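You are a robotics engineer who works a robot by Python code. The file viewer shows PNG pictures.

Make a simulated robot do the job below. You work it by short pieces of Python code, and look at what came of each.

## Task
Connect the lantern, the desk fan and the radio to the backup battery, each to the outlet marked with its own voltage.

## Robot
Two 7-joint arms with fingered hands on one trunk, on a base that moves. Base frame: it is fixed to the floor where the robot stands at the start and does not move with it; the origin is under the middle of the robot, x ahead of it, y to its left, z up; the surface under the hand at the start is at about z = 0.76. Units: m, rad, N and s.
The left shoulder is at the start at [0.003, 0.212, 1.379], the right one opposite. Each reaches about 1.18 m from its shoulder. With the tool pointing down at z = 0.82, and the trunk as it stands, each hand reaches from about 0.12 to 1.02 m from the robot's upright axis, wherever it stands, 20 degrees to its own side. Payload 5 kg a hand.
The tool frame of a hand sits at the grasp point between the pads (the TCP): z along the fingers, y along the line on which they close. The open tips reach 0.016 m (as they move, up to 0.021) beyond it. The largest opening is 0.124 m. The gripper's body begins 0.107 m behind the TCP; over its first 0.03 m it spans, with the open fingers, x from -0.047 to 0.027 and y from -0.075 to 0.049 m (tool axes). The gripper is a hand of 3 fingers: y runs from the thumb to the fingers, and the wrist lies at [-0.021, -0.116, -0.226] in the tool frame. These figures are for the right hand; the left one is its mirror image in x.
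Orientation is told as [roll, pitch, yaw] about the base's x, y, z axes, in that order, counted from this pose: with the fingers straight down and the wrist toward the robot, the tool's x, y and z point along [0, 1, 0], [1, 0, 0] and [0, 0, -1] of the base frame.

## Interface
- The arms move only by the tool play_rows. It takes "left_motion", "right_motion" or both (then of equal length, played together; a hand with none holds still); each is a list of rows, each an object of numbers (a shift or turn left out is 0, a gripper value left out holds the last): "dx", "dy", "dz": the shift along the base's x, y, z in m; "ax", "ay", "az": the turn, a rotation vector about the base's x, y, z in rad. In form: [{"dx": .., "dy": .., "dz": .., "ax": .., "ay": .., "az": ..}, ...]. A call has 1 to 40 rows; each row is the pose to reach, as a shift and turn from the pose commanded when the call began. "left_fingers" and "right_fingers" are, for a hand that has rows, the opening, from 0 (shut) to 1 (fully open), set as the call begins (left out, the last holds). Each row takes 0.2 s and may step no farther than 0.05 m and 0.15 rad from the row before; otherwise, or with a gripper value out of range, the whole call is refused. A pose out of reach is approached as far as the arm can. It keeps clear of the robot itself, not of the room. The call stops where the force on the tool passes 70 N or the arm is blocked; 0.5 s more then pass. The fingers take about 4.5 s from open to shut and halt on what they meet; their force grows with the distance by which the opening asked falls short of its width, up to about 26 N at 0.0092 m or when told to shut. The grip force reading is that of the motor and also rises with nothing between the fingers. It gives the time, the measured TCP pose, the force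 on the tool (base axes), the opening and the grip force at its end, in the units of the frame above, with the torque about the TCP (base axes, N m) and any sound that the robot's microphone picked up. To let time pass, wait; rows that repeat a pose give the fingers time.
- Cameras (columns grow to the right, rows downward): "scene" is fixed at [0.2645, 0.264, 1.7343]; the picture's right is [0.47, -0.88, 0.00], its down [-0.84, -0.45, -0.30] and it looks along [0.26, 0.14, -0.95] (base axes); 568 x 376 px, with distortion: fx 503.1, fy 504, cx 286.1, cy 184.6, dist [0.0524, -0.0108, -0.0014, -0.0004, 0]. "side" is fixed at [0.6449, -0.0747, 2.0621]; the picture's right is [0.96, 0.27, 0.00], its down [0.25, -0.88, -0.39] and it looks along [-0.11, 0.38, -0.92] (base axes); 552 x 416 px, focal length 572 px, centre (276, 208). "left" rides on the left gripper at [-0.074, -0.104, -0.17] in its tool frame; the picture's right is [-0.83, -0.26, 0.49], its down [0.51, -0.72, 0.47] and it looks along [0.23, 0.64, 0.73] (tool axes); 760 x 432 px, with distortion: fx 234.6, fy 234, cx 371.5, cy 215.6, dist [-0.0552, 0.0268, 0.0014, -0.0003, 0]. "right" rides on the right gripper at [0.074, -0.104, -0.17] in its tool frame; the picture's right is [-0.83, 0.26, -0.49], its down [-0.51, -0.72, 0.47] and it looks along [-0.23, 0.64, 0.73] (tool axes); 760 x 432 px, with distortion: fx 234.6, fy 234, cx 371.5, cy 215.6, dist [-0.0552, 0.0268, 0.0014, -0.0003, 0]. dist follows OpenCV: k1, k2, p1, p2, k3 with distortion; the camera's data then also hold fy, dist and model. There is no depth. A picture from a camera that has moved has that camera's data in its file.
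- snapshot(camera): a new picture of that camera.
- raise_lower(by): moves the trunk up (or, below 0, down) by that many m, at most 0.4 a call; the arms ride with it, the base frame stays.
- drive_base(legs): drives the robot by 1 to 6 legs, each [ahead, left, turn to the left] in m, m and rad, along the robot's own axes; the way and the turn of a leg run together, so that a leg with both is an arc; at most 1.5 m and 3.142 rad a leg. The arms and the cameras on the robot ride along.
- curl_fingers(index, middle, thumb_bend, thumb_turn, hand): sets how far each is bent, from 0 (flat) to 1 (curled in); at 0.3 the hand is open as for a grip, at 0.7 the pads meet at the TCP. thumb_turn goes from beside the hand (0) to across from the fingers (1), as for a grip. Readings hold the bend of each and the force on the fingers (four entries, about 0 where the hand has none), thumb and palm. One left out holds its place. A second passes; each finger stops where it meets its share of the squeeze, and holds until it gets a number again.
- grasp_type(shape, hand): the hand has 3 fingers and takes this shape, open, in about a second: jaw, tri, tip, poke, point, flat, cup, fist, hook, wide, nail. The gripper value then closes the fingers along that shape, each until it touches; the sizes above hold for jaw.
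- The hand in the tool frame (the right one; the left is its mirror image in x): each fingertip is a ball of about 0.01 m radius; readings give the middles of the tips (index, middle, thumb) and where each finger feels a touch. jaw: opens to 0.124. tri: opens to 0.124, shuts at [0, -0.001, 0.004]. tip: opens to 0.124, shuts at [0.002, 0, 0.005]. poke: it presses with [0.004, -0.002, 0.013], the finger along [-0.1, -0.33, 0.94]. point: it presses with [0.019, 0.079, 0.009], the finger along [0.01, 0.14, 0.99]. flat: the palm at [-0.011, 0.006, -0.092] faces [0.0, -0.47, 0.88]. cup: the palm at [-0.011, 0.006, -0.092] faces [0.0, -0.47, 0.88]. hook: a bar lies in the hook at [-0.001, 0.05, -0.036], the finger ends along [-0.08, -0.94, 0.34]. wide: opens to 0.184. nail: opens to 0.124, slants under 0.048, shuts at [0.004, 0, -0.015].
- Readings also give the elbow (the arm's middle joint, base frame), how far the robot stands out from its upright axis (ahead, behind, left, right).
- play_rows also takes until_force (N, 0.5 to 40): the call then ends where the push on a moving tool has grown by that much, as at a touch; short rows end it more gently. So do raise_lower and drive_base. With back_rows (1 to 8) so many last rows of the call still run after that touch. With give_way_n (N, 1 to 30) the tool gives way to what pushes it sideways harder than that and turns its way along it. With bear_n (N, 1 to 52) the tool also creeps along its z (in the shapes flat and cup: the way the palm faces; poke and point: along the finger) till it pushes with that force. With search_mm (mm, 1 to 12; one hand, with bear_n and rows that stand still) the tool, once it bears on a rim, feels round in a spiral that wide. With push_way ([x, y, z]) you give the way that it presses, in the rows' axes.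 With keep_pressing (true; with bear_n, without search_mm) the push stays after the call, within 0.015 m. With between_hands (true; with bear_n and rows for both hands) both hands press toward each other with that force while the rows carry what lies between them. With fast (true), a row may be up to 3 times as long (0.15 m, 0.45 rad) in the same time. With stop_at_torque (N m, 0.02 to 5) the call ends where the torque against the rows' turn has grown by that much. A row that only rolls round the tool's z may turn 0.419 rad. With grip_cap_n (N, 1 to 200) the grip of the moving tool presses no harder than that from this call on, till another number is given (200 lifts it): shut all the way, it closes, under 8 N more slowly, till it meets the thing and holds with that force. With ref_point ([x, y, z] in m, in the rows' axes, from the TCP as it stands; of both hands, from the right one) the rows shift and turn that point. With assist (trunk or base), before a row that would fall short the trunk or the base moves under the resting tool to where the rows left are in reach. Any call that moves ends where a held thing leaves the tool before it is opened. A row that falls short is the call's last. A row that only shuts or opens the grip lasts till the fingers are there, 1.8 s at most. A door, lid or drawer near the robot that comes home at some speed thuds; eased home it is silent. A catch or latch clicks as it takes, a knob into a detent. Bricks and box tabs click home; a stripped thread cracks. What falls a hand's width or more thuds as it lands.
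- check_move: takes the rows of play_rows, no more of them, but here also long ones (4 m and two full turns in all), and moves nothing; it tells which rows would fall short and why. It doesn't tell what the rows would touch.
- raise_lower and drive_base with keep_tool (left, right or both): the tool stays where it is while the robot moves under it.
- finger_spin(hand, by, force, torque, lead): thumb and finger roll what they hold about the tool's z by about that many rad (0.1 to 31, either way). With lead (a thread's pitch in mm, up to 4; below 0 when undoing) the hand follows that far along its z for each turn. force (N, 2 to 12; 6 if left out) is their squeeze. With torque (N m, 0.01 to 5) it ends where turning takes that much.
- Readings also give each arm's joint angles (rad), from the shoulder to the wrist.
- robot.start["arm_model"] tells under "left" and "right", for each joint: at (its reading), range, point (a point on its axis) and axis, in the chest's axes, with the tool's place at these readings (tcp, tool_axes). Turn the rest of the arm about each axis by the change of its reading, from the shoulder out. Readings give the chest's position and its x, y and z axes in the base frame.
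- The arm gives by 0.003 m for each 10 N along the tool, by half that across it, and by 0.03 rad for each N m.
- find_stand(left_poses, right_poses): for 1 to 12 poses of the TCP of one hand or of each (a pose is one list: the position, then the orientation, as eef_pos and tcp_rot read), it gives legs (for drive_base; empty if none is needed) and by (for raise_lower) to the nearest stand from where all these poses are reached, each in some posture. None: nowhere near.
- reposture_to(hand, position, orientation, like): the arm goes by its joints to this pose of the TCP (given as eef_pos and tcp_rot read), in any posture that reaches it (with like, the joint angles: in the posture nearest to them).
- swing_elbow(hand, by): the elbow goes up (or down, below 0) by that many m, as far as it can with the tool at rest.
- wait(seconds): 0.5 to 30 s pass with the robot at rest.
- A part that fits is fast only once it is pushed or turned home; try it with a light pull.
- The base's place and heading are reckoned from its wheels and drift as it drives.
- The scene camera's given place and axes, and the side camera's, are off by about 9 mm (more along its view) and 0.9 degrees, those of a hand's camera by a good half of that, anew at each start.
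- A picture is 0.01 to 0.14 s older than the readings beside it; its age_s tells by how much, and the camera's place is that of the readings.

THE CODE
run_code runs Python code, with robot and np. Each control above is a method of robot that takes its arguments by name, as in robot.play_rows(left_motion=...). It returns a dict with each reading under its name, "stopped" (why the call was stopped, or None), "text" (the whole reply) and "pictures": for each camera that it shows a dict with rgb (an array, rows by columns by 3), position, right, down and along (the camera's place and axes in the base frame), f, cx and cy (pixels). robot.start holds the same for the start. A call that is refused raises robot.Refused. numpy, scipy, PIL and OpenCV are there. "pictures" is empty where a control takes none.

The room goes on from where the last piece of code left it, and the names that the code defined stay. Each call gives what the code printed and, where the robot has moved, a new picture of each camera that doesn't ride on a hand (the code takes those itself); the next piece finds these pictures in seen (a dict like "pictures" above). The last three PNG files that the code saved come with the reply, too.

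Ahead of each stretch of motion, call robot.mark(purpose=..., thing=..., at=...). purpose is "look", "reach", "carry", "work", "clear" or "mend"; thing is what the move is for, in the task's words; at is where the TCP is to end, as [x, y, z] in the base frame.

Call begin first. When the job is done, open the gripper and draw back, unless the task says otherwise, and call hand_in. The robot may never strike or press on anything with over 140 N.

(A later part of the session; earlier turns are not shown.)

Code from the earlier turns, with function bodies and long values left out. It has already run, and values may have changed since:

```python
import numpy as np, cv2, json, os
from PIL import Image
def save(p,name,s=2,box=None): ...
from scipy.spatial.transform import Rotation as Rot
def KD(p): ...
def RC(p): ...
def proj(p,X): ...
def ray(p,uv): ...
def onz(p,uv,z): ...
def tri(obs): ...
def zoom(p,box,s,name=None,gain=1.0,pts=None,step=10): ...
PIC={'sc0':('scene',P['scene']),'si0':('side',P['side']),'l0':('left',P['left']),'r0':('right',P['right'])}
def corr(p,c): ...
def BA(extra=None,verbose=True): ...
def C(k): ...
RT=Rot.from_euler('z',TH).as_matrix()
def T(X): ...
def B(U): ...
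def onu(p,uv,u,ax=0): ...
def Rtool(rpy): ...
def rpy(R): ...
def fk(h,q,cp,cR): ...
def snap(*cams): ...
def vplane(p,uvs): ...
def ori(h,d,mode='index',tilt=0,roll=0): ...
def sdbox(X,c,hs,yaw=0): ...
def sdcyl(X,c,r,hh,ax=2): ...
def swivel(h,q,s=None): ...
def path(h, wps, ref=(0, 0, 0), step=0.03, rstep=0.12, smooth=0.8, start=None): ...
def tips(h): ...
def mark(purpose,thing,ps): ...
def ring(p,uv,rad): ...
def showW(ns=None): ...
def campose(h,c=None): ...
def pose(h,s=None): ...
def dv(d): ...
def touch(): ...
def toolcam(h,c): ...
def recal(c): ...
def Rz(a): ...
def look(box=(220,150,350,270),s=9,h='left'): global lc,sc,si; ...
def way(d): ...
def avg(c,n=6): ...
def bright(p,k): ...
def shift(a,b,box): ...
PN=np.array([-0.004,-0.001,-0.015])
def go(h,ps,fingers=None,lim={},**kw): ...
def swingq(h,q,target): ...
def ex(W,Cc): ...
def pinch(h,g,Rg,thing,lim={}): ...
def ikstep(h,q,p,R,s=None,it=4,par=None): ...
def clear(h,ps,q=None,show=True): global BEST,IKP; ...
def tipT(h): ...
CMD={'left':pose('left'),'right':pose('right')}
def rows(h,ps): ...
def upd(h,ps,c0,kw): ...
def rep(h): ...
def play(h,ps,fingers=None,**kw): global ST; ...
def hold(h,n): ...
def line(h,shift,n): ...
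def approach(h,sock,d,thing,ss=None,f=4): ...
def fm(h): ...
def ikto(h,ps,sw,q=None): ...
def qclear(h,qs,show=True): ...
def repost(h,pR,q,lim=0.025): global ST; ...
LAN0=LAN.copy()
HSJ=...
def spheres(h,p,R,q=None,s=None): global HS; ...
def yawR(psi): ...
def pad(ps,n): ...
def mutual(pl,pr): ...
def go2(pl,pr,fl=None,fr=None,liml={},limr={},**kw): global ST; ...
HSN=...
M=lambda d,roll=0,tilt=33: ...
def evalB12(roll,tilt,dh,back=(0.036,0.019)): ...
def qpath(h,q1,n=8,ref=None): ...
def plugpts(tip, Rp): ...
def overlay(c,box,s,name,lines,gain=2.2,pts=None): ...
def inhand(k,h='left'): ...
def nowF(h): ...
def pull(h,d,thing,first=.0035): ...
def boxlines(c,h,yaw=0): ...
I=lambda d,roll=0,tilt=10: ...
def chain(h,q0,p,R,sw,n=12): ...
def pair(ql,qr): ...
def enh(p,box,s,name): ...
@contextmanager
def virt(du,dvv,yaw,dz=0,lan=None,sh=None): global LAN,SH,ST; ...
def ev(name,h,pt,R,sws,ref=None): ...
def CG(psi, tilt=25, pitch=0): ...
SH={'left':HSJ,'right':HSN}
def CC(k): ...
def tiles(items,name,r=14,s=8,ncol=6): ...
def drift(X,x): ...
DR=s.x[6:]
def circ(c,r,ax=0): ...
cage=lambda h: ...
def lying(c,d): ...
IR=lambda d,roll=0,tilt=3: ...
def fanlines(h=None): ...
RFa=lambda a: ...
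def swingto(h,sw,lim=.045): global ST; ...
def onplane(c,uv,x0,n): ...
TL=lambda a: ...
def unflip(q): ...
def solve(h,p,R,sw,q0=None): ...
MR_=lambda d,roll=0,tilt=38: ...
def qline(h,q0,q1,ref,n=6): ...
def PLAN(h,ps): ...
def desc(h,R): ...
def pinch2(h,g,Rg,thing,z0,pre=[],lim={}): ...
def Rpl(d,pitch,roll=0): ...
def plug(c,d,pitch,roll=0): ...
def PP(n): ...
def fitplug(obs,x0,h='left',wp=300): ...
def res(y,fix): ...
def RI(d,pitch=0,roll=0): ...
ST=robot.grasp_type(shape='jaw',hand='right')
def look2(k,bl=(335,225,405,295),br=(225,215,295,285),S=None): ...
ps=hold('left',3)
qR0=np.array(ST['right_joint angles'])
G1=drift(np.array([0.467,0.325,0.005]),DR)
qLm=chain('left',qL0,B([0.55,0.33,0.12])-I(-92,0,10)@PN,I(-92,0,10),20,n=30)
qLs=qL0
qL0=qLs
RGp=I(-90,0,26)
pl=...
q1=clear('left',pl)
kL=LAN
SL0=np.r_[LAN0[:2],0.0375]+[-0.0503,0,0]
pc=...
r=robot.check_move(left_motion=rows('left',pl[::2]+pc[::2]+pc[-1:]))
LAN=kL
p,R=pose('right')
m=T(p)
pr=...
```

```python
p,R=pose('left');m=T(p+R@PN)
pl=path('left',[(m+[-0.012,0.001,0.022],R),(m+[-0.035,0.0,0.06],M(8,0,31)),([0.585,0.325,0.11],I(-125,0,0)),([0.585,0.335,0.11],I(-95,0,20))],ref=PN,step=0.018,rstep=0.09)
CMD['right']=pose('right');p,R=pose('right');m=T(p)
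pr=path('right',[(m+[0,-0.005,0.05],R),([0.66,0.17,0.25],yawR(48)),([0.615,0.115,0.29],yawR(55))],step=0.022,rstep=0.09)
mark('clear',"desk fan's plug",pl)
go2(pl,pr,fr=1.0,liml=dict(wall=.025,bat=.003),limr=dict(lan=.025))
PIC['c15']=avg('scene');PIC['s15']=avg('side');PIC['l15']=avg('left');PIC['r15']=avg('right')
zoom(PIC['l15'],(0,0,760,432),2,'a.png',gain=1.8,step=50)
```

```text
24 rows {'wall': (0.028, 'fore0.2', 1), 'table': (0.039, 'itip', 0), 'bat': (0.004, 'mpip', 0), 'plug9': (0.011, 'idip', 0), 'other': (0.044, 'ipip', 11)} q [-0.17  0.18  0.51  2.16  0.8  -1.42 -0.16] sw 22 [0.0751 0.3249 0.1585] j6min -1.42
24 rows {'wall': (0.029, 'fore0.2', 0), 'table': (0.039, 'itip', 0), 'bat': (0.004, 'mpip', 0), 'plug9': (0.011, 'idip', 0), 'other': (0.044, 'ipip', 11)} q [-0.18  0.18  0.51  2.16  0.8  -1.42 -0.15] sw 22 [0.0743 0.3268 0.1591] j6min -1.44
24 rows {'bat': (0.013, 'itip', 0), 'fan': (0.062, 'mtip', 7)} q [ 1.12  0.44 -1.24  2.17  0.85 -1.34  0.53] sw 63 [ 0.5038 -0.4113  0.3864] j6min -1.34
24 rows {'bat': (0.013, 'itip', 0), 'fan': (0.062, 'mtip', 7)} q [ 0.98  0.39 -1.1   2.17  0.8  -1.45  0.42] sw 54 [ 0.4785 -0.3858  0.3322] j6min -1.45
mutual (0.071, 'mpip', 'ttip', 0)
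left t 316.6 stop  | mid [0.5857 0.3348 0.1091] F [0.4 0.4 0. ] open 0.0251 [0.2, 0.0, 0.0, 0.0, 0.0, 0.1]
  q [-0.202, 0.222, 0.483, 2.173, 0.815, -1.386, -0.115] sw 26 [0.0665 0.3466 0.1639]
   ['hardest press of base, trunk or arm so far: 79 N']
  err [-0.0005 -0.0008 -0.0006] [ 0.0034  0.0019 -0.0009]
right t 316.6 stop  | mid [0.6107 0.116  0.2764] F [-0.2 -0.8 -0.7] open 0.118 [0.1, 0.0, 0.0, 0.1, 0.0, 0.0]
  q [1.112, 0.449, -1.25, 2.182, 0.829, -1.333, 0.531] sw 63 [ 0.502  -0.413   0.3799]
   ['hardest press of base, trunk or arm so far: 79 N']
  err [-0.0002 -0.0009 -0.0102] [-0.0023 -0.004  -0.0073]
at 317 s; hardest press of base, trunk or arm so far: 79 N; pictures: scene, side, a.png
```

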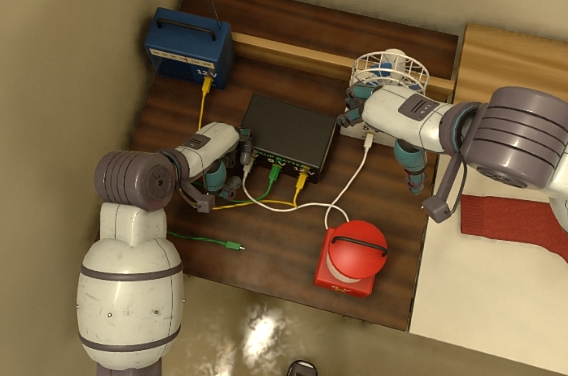

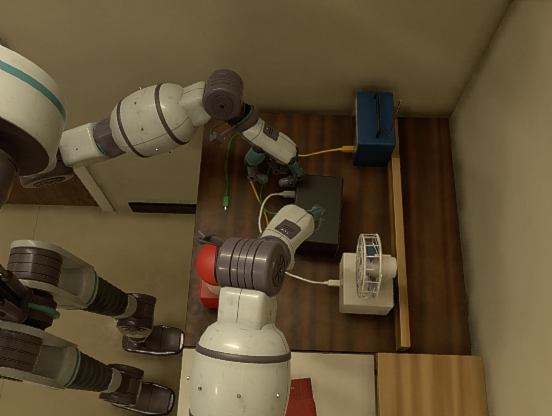

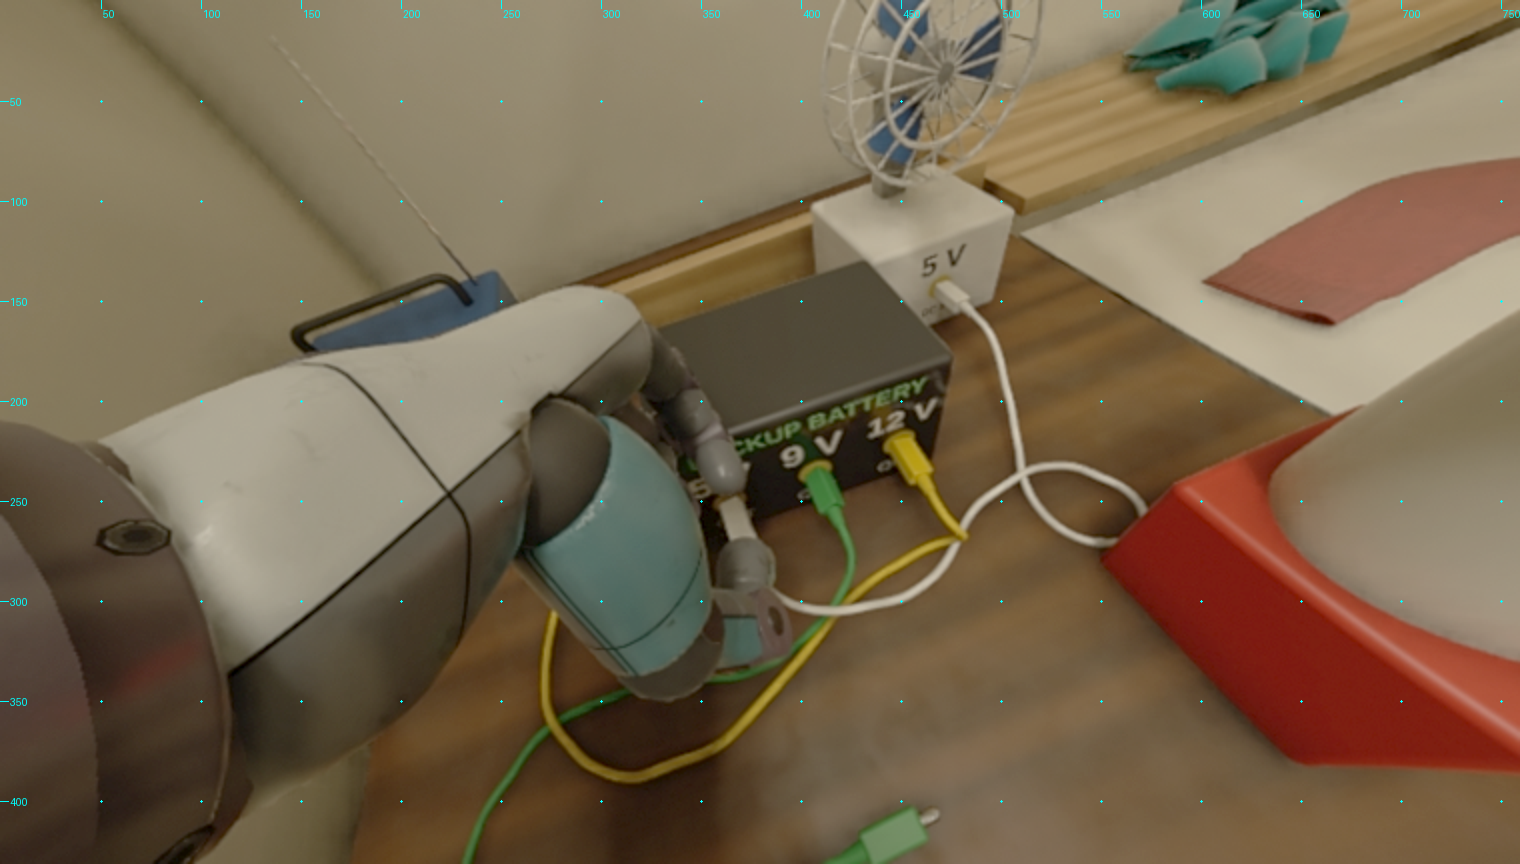

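```python
CMD['right']=pose('right')
for h in ('left','right'):
    for du in (-.04,-.08,-.12):
        with virt(du,0,0): b=qclear(h,[np.array(ST[h+'_joint angles'])],False);print(h,du,{k:v for k,v in b.items() if v[0]<.06 and k!='other'})
robot.mark(purpose='reach',thing="lantern's plug",at=[float(x) for x in pose('left')[0]+RT@[-.12,0,0]])
ST=robot.drive_base(legs=[[-0.12,-0.01,0]]);rep('left');rep('right');print(ST['robot x, y, heading'],ST['stopped'])
for h in ('left','right'):CMD[h]=pose(h)
PIC['c16']=avg('scene');PIC['s16']=avg('side');PIC['l16']=avg('left');PIC['r16']=avg('right')
overlay(PIC['l16'],(0,0,760,432),2,'a.png',lying(np.r_[G1[:2],0.0015],-92),gain=1.8)
zoom(PIC['r16'],(0,0,760,432),2,'b.png',gain=1.8,step=50)
```

```text
left -0.04 {'bat': (0.047, 'ipip', 0)}
left -0.08 {}
left -0.12 {}
right -0.04 {'lan': (0.05, 'ttip', 0)}
right -0.08 {'lan': (0.027, 'ttip', 0)}
right -0.12 {'lan': (0.033, 'ttip', 0)}
left t 321.2 stop  | mid [0.4692 0.3353 0.1105] F [ 0.1  0.4 -0.2] open 0.0251 [0.0, 0.0, 0.0, 0.0, 0.0, 0.0]
  q [-0.202, 0.222, 0.483, 2.175, 0.817, -1.386, -0.115] sw 26 [-0.0516  0.3466  0.1635]
   ['hardest press of base, trunk or arm so far: 79 N']
right t 321.2 stop  | mid [0.4928 0.1144 0.2752] F [ 0.8 -0.4 -0.3] open 0.118 [0.0, 0.0, 0.1, 0.0, 0.0, 0.1]
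  q [1.112, 0.449, -1.25, 2.182, 0.827, -1.333, 0.531] sw 63 [ 0.3838 -0.4131  0.3792]
   ['hardest press of base, trunk or arm so far: 79 N']
[0.0342, 0.0156, 0.164] None
at 322 s; hardest press of base, trunk or arm so far: 79 N; pictures: scene, side, a.png, b.png
```

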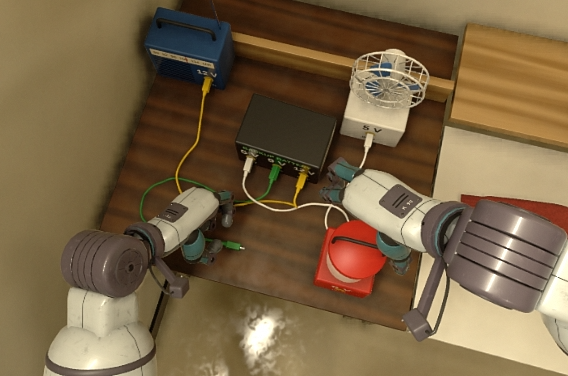

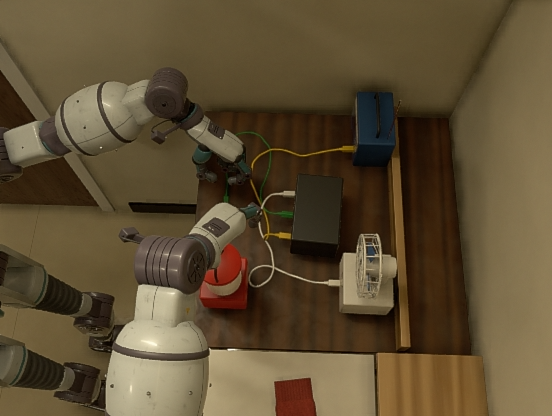

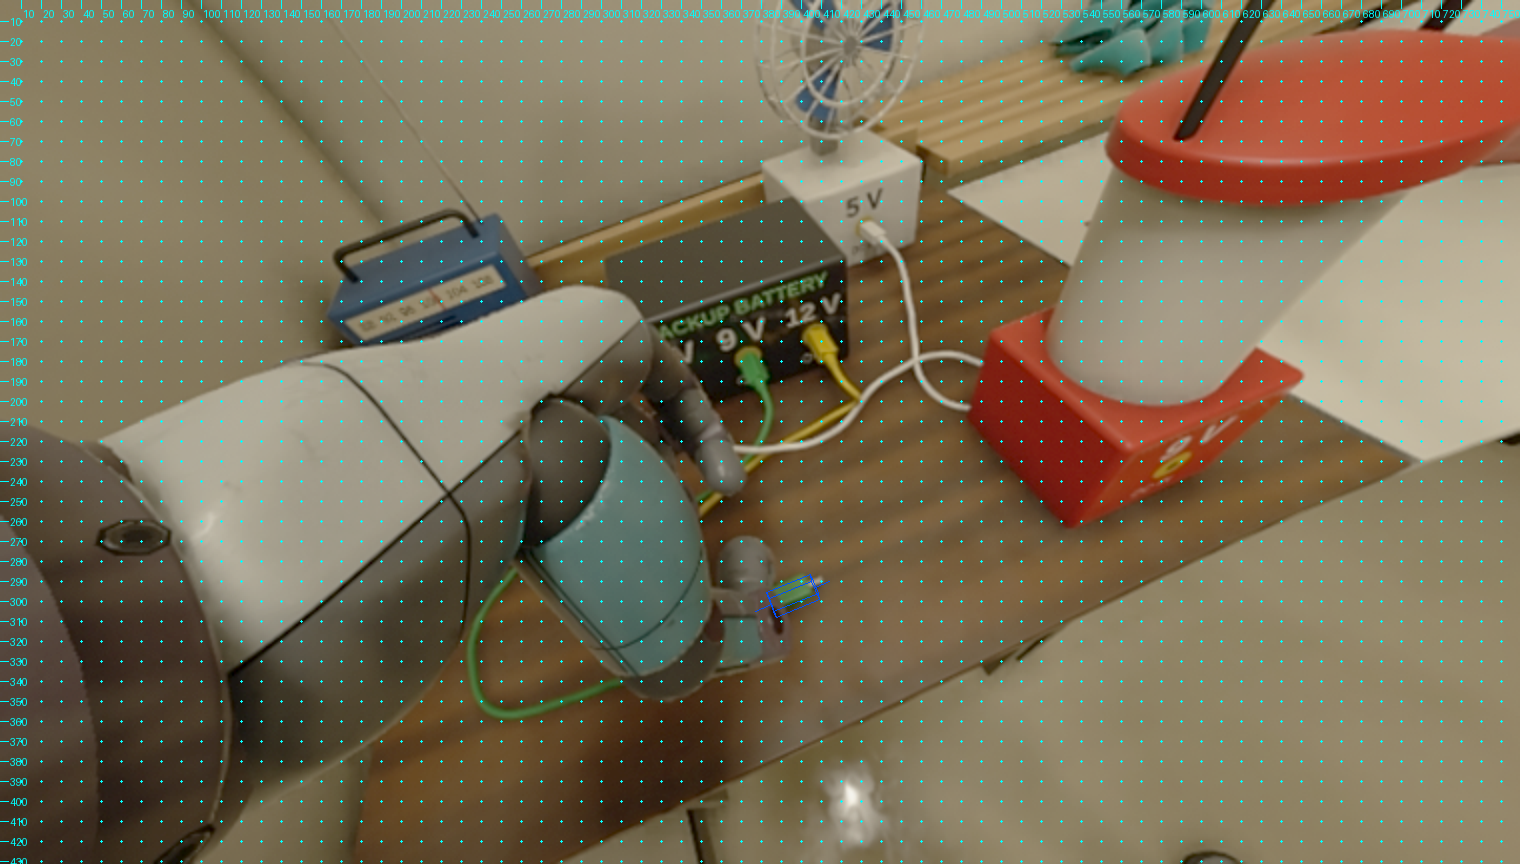

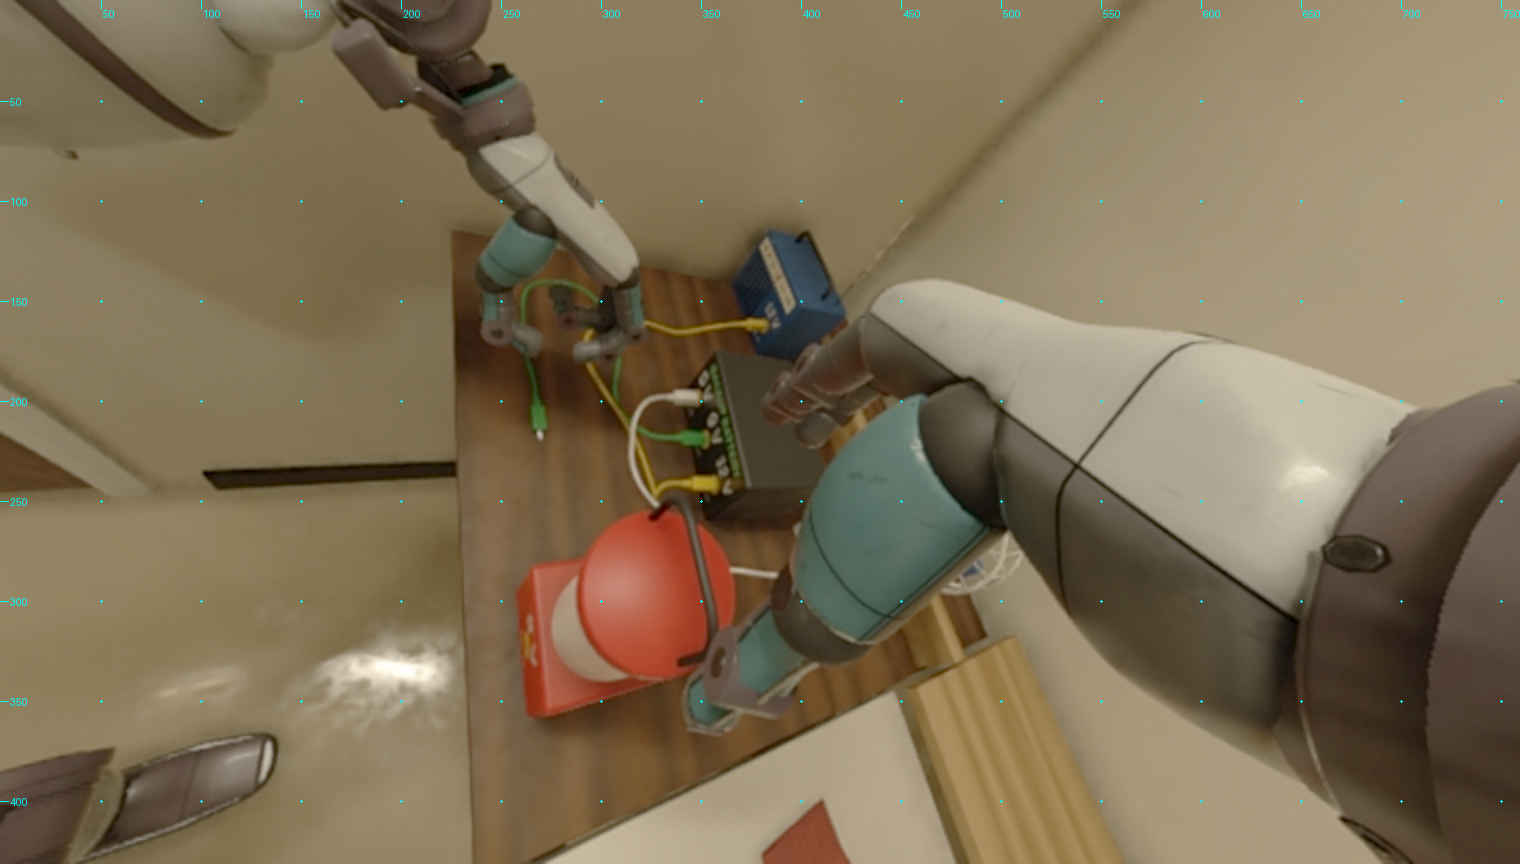

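```python
def lanlines(c,d=-1,r=.046):
    c=np.r_[c[:2],0];L=[[B(c+r*dv(a)+[0,0,z]) for a in range(0,361,10)] for z in (.181,.196)]
    for z in (-.0045,.075):L.append([B(c+Rz(d)@[a*.048,b*.048,z]) for a,b in ((1,1),(1,-1),(-1,-1),(-1,1),(1,1))])
    L.append([B(c+Rz(d)@[0,b,z]) for b,z in ((.04,.196),(.04,.24),(-.04,.24),(-.04,.196))])
    L.append([B(c+Rz(d)@[-.0503,.011*np.cos(a),.0375+.011*np.sin(a)]) for a in np.linspace(0,6.3,20)])
    return L
overlay(PIC['l16'],(460,0,760,280),4,'a.png',lanlines(LAN),gain=1.6)
overlay(PIC['r16'],(240,190,400,380),6,'b.png',lanlines(LAN)+lying(np.r_[G1[:2],0.0015],-92),gain=1.6)
overlay(PIC['l16'],(360,270,430,320),12,'c.png',lying(np.r_[G1[:2],0.0015],-92),gain=1.6)
```

```text
at 322 s; hardest press of base, trunk or arm so far: 79 N; pictures: a.png, b.png, c.png
```

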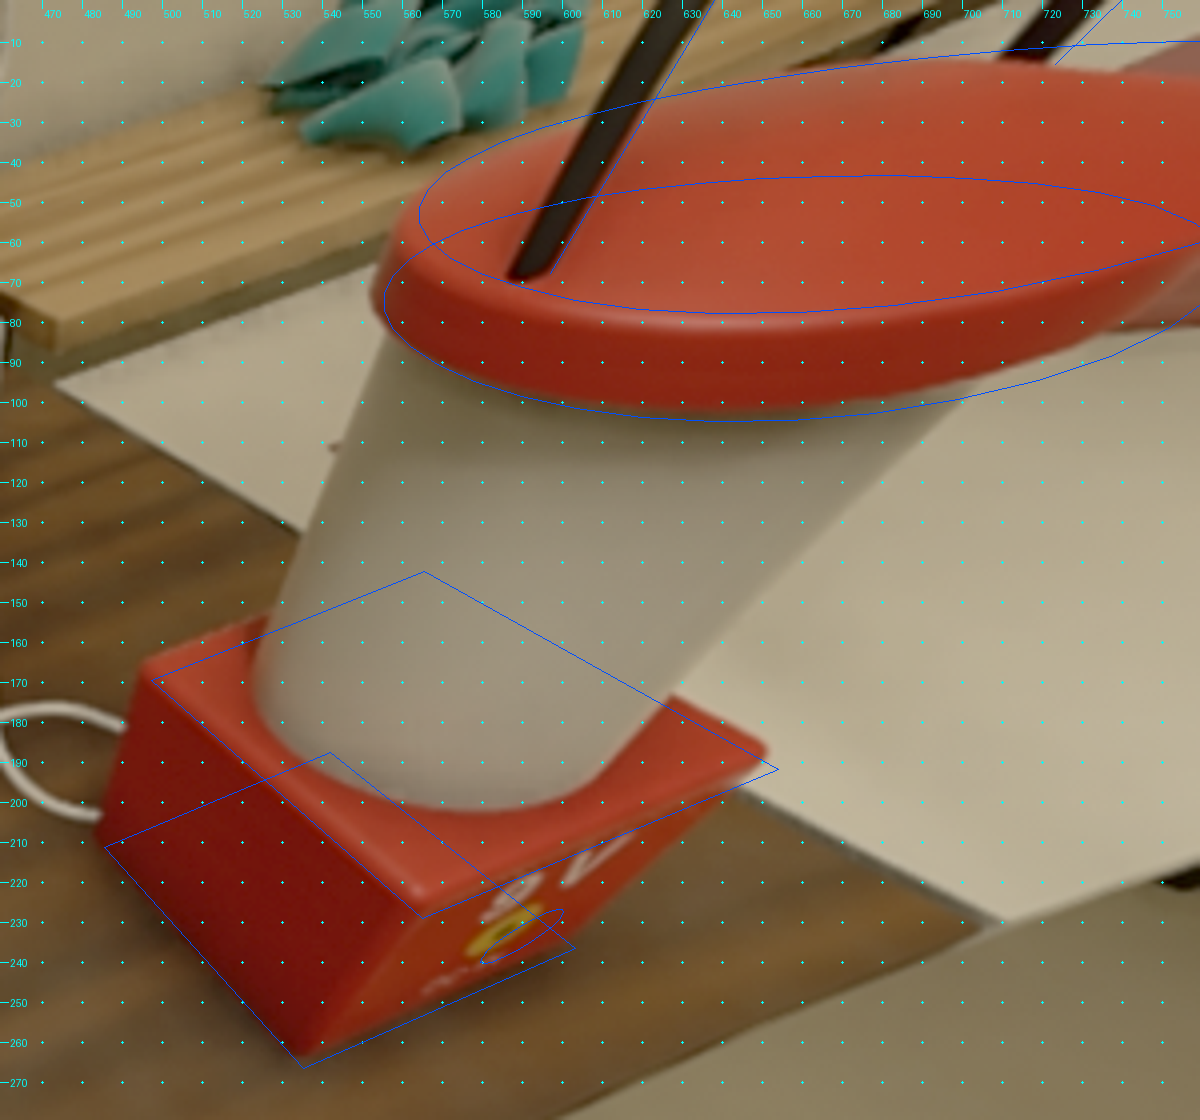

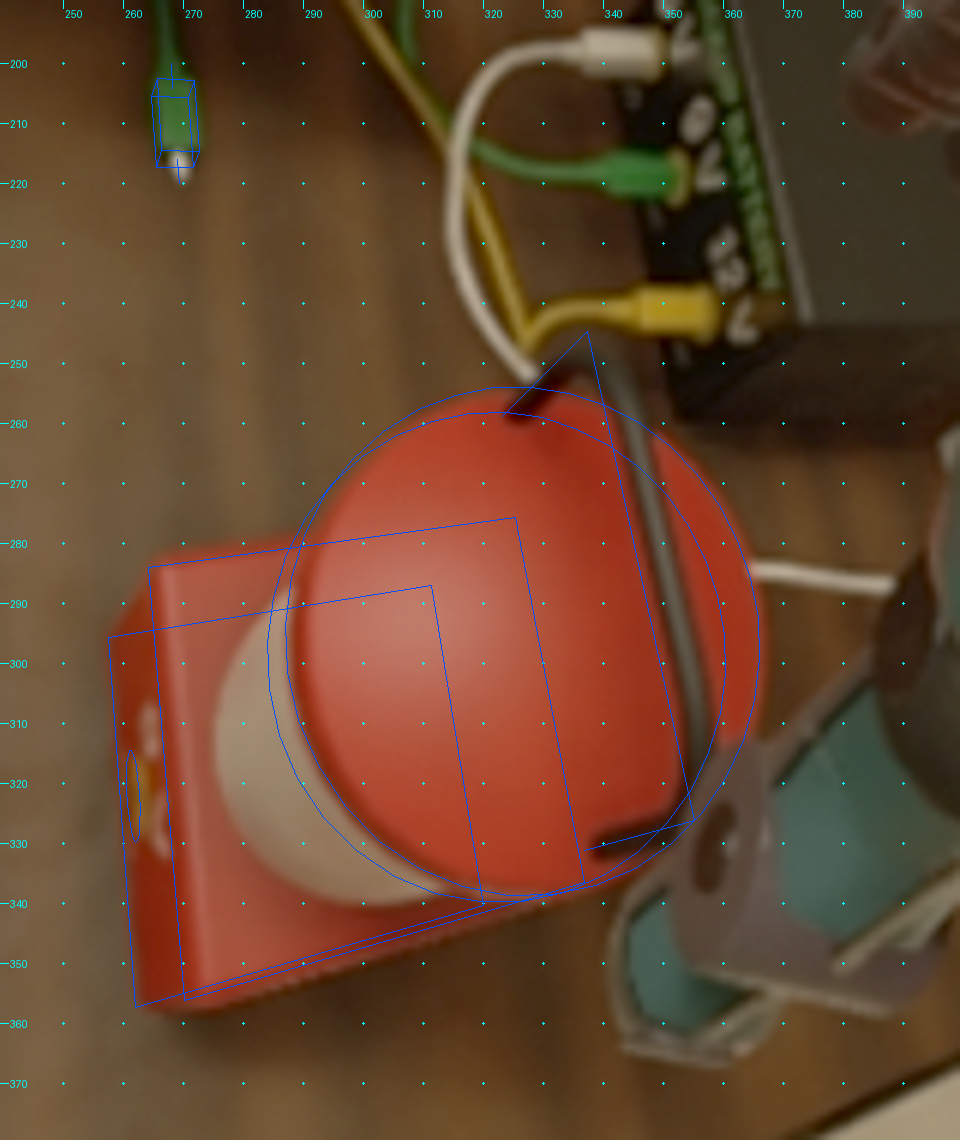

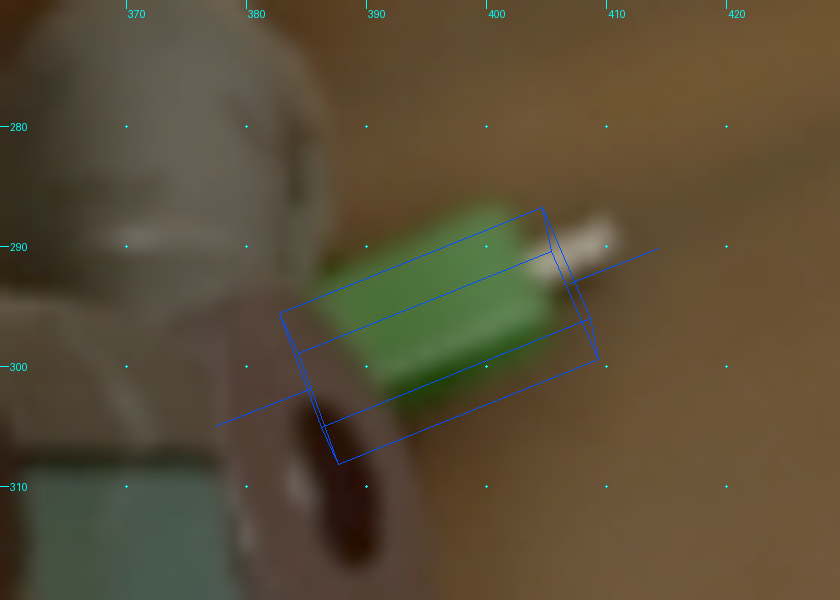

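```python
LAN=np.array([0.4835,0.1085,0.]);G1=np.array([0.470,0.327,0.005]);RGp=I(-91,0,25)
pr=path('right',[([0.483,0.108,0.255],yawR(54)),([0.483,0.108,0.184],yawR(54))],step=0.012)
pl=path('left',[([0.470,0.331,0.032],RGp)],ref=PN,step=0.01,rstep=0.05)
mark('reach','lantern',pr)
go2(pl,pr,limr=dict(lan=-0.003))
PIC['l17']=avg('left');PIC['r17']=avg('right')
overlay(PIC['l17'],(330,230,430,310),10,'a.png',lying(np.r_[G1[:2],0.0015],-92),gain=1.8)
zoom(PIC['r17'],(0,0,760,432),2,'b.png',gain=1.8,step=50)
```

```text
10 rows {'table': (0.023, 'itip', 9)} q [-0.21  0.15  0.48  2.02  0.84 -1.25 -0.19] sw 23 [-0.0618  0.3117  0.1573] j6min -1.38
10 rows {'table': (0.023, 'itip', 9)} q [-0.22  0.17  0.47  2.02  0.85 -1.23 -0.17] sw 25 [-0.0654  0.322   0.1605] j6min -1.38
10 rows {'lan': (0.009, 'tip', 9)} q [ 0.99  0.49 -1.33  2.14  0.67 -1.21  0.51] sw 63 [ 0.3432 -0.4258  0.3352] j6min -1.33
10 rows {'lan': (0.009, 'tip', 9)} q [ 0.92  0.47 -1.27  2.14  0.66 -1.25  0.46] sw 59 [ 0.3287 -0.4182  0.3136] j6min -1.34
mutual (0.182, 'imcp', 'itip', 0)
left t 327.0 stop  | mid [0.4691 0.3323 0.0322] F [ 0.5  0.8 -0.3] open 0.0251 [0.0, 0.0, 0.0, 0.1, 0.0, 0.0]
  q [-0.272, 0.253, 0.408, 2.019, 0.881, -1.143, -0.108] sw 32 [-0.0786  0.3611  0.1766]
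   ['hardest press of base, trunk or arm so far: 79 N']
  err [-0.0019  0.0007  0.0005] [ 0.0014 -0.0034 -0.0017]
right t 327.0 stop  | mid [0.4784 0.1115 0.1828] F [0.6 0.3 1. ] open 0.118 [0.0, 0.0, 0.1, 0.0, 0.0, 0.1]
  q [0.983, 0.483, -1.332, 2.143, 0.67, -1.22, 0.513] sw 62 [ 0.3437 -0.4239  0.3361]
   ['hardest press of base, trunk or arm so far: 79 N']
  err [-0.0006  0.0015  0.0021] [-0.0029 -0.0045  0.0012]
at 327 s; hardest press of base, trunk or arm so far: 79 N; pictures: scene, side, a.png, b.png
```

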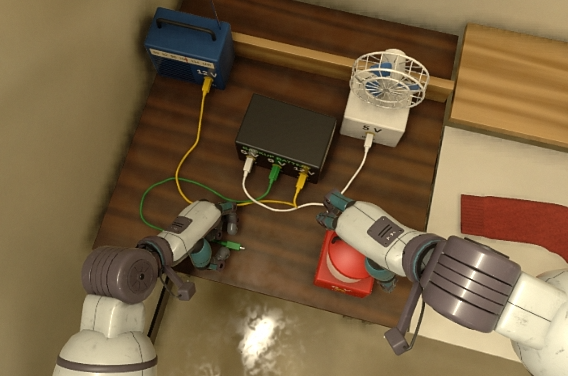

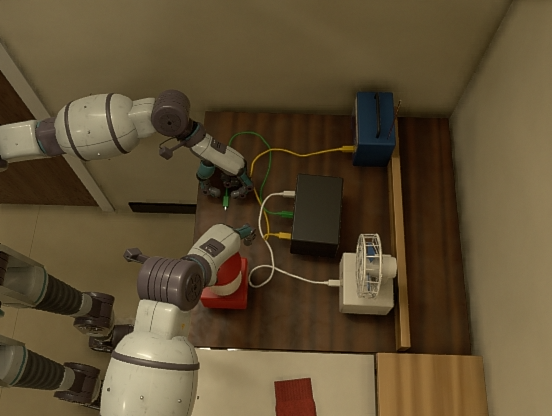

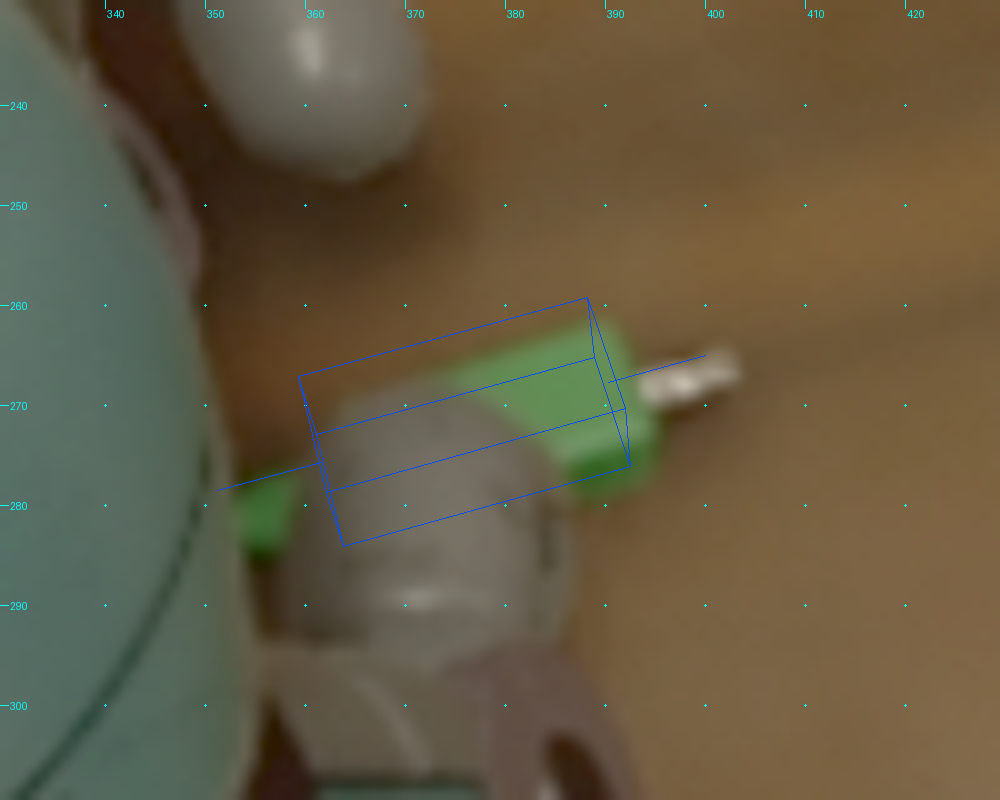

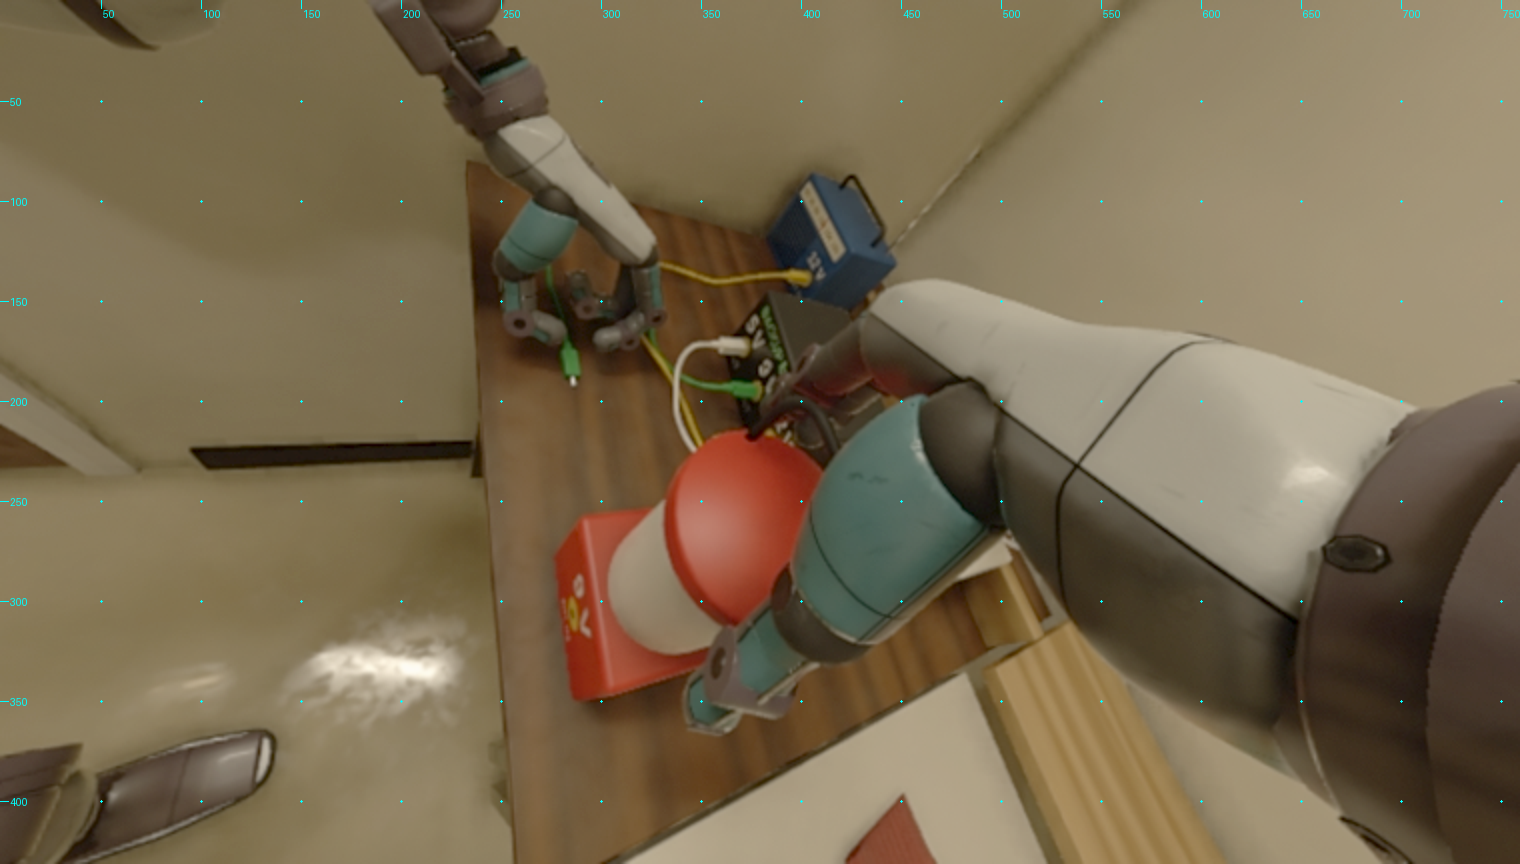

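```python
ps=line('right',[0.001,-0.001,-0.002],1)*9;mark('reach','lantern',ps)
play('right',ps,0.55,grip_cap_n=22);touch()
if ST['right_finger forces'][4]>10:
    p,R=CMD['right'];m=T(p)
    ps=path('right',[(m+[0.002,0.003,0.005],R),(m+[0.030,0.040,0.005],R)],step=0.006,start=CMD['right'])
    mark('carry','lantern',ps);play('right',ps);touch()
PIC['l18']=avg('left');PIC['r18']=avg('right')
zoom(PIC['l18'],(0,0,760,432),2,'a.png',gain=1.8,step=50)
```

```text
right t 329.2 stop  | mid [0.48   0.1073 0.179 ] F [-1.2 -2.3  0.5] open 0.0826 [14.2, 5.5, 0.0, 0.0, 21.9, 0.0]
  q [0.983, 0.485, -1.332, 2.14, 0.672, -1.216, 0.508] sw 62 [ 0.3433 -0.4248  0.3362]
   ['hardest press of base, trunk or arm so far: 79 N']
  err [ 0.0003 -0.0007  0.0012] [-0.0029 -0.0016  0.0022]
['right_touch: [[0.0071, 0.0436, 0.0022], [-0.0135, 0.0436, 0.0024], [0.0011, -0.0471, 0.002]]']
right t 331.7 stop  | mid [0.5104 0.1489 0.1842] F [ 0.5 -0.2 -8. ] open 0.0823 [15.6, 6.3, 0.0, 0.0, 21.9, 0.0]
  q [1.011, 0.387, -1.325, 2.035, 0.688, -1.222, 0.492] sw 61 [ 0.368  -0.3825  0.3356]
   ['hardest press of base, trunk or arm so far: 79 N']
  err [0.0007 0.0008 0.0014] [-0.0005 -0.0028  0.0007]
['right_touch: [[0.0069, 0.044, 0.0029], [-0.0125, 0.0435, 0.003], [0.0012, -0.0472, 0.0022]]']
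at 332 s; hardest press of base, trunk or arm so far: 79 N; pictures: scene, side, a.png
```

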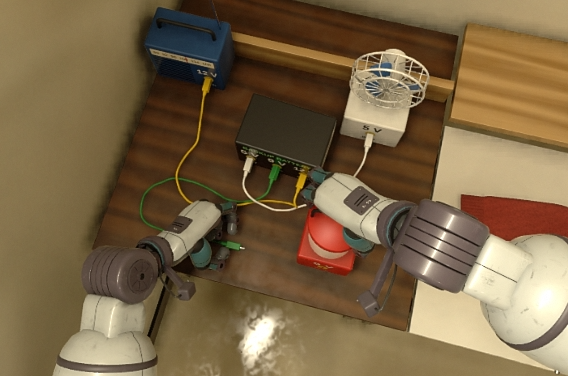

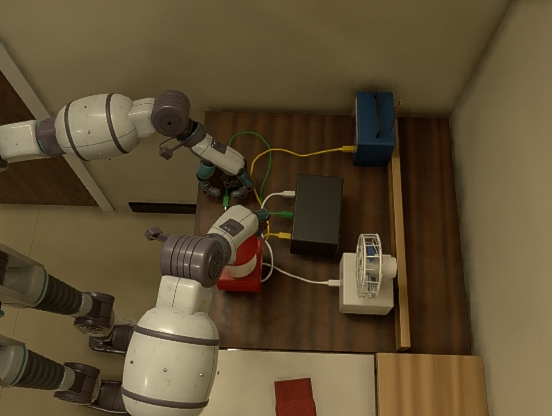

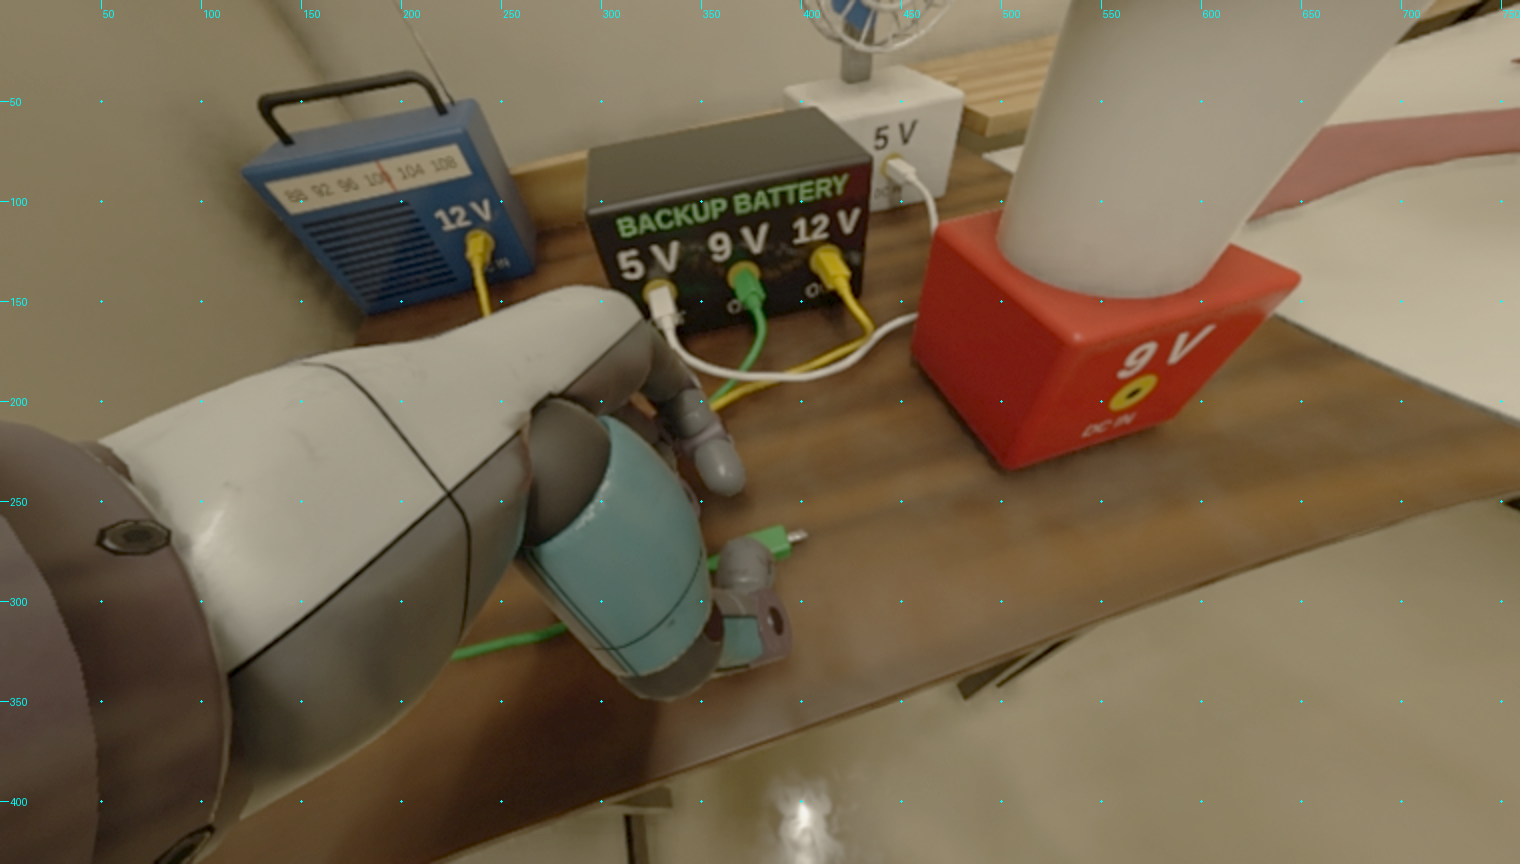

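```python
PIC['s18']=avg('side',10);LAN=np.array([0.514,0.150,0])
box=(205,235,305,315)
a=zoom(PIC['s16'],box,9,None,gain=1.8);b=zoom(PIC['s18'],box,9,None,gain=1.8)
im=Image.new('RGB',(1800,720));im.paste(a,(0,0));im.paste(b,(900,0));im.save('a.png')
overlay(PIC['l18'],(430,80,680,260),5,'b.png',lanlines(LAN),gain=1.6)
overlay(PIC['s16'],box,9,'c.png',lanlines(LAN)[2:3],gain=1.8)
```

```text
at 332 s; hardest press of base, trunk or arm so far: 79 N; pictures: a.png, b.png, c.png
```

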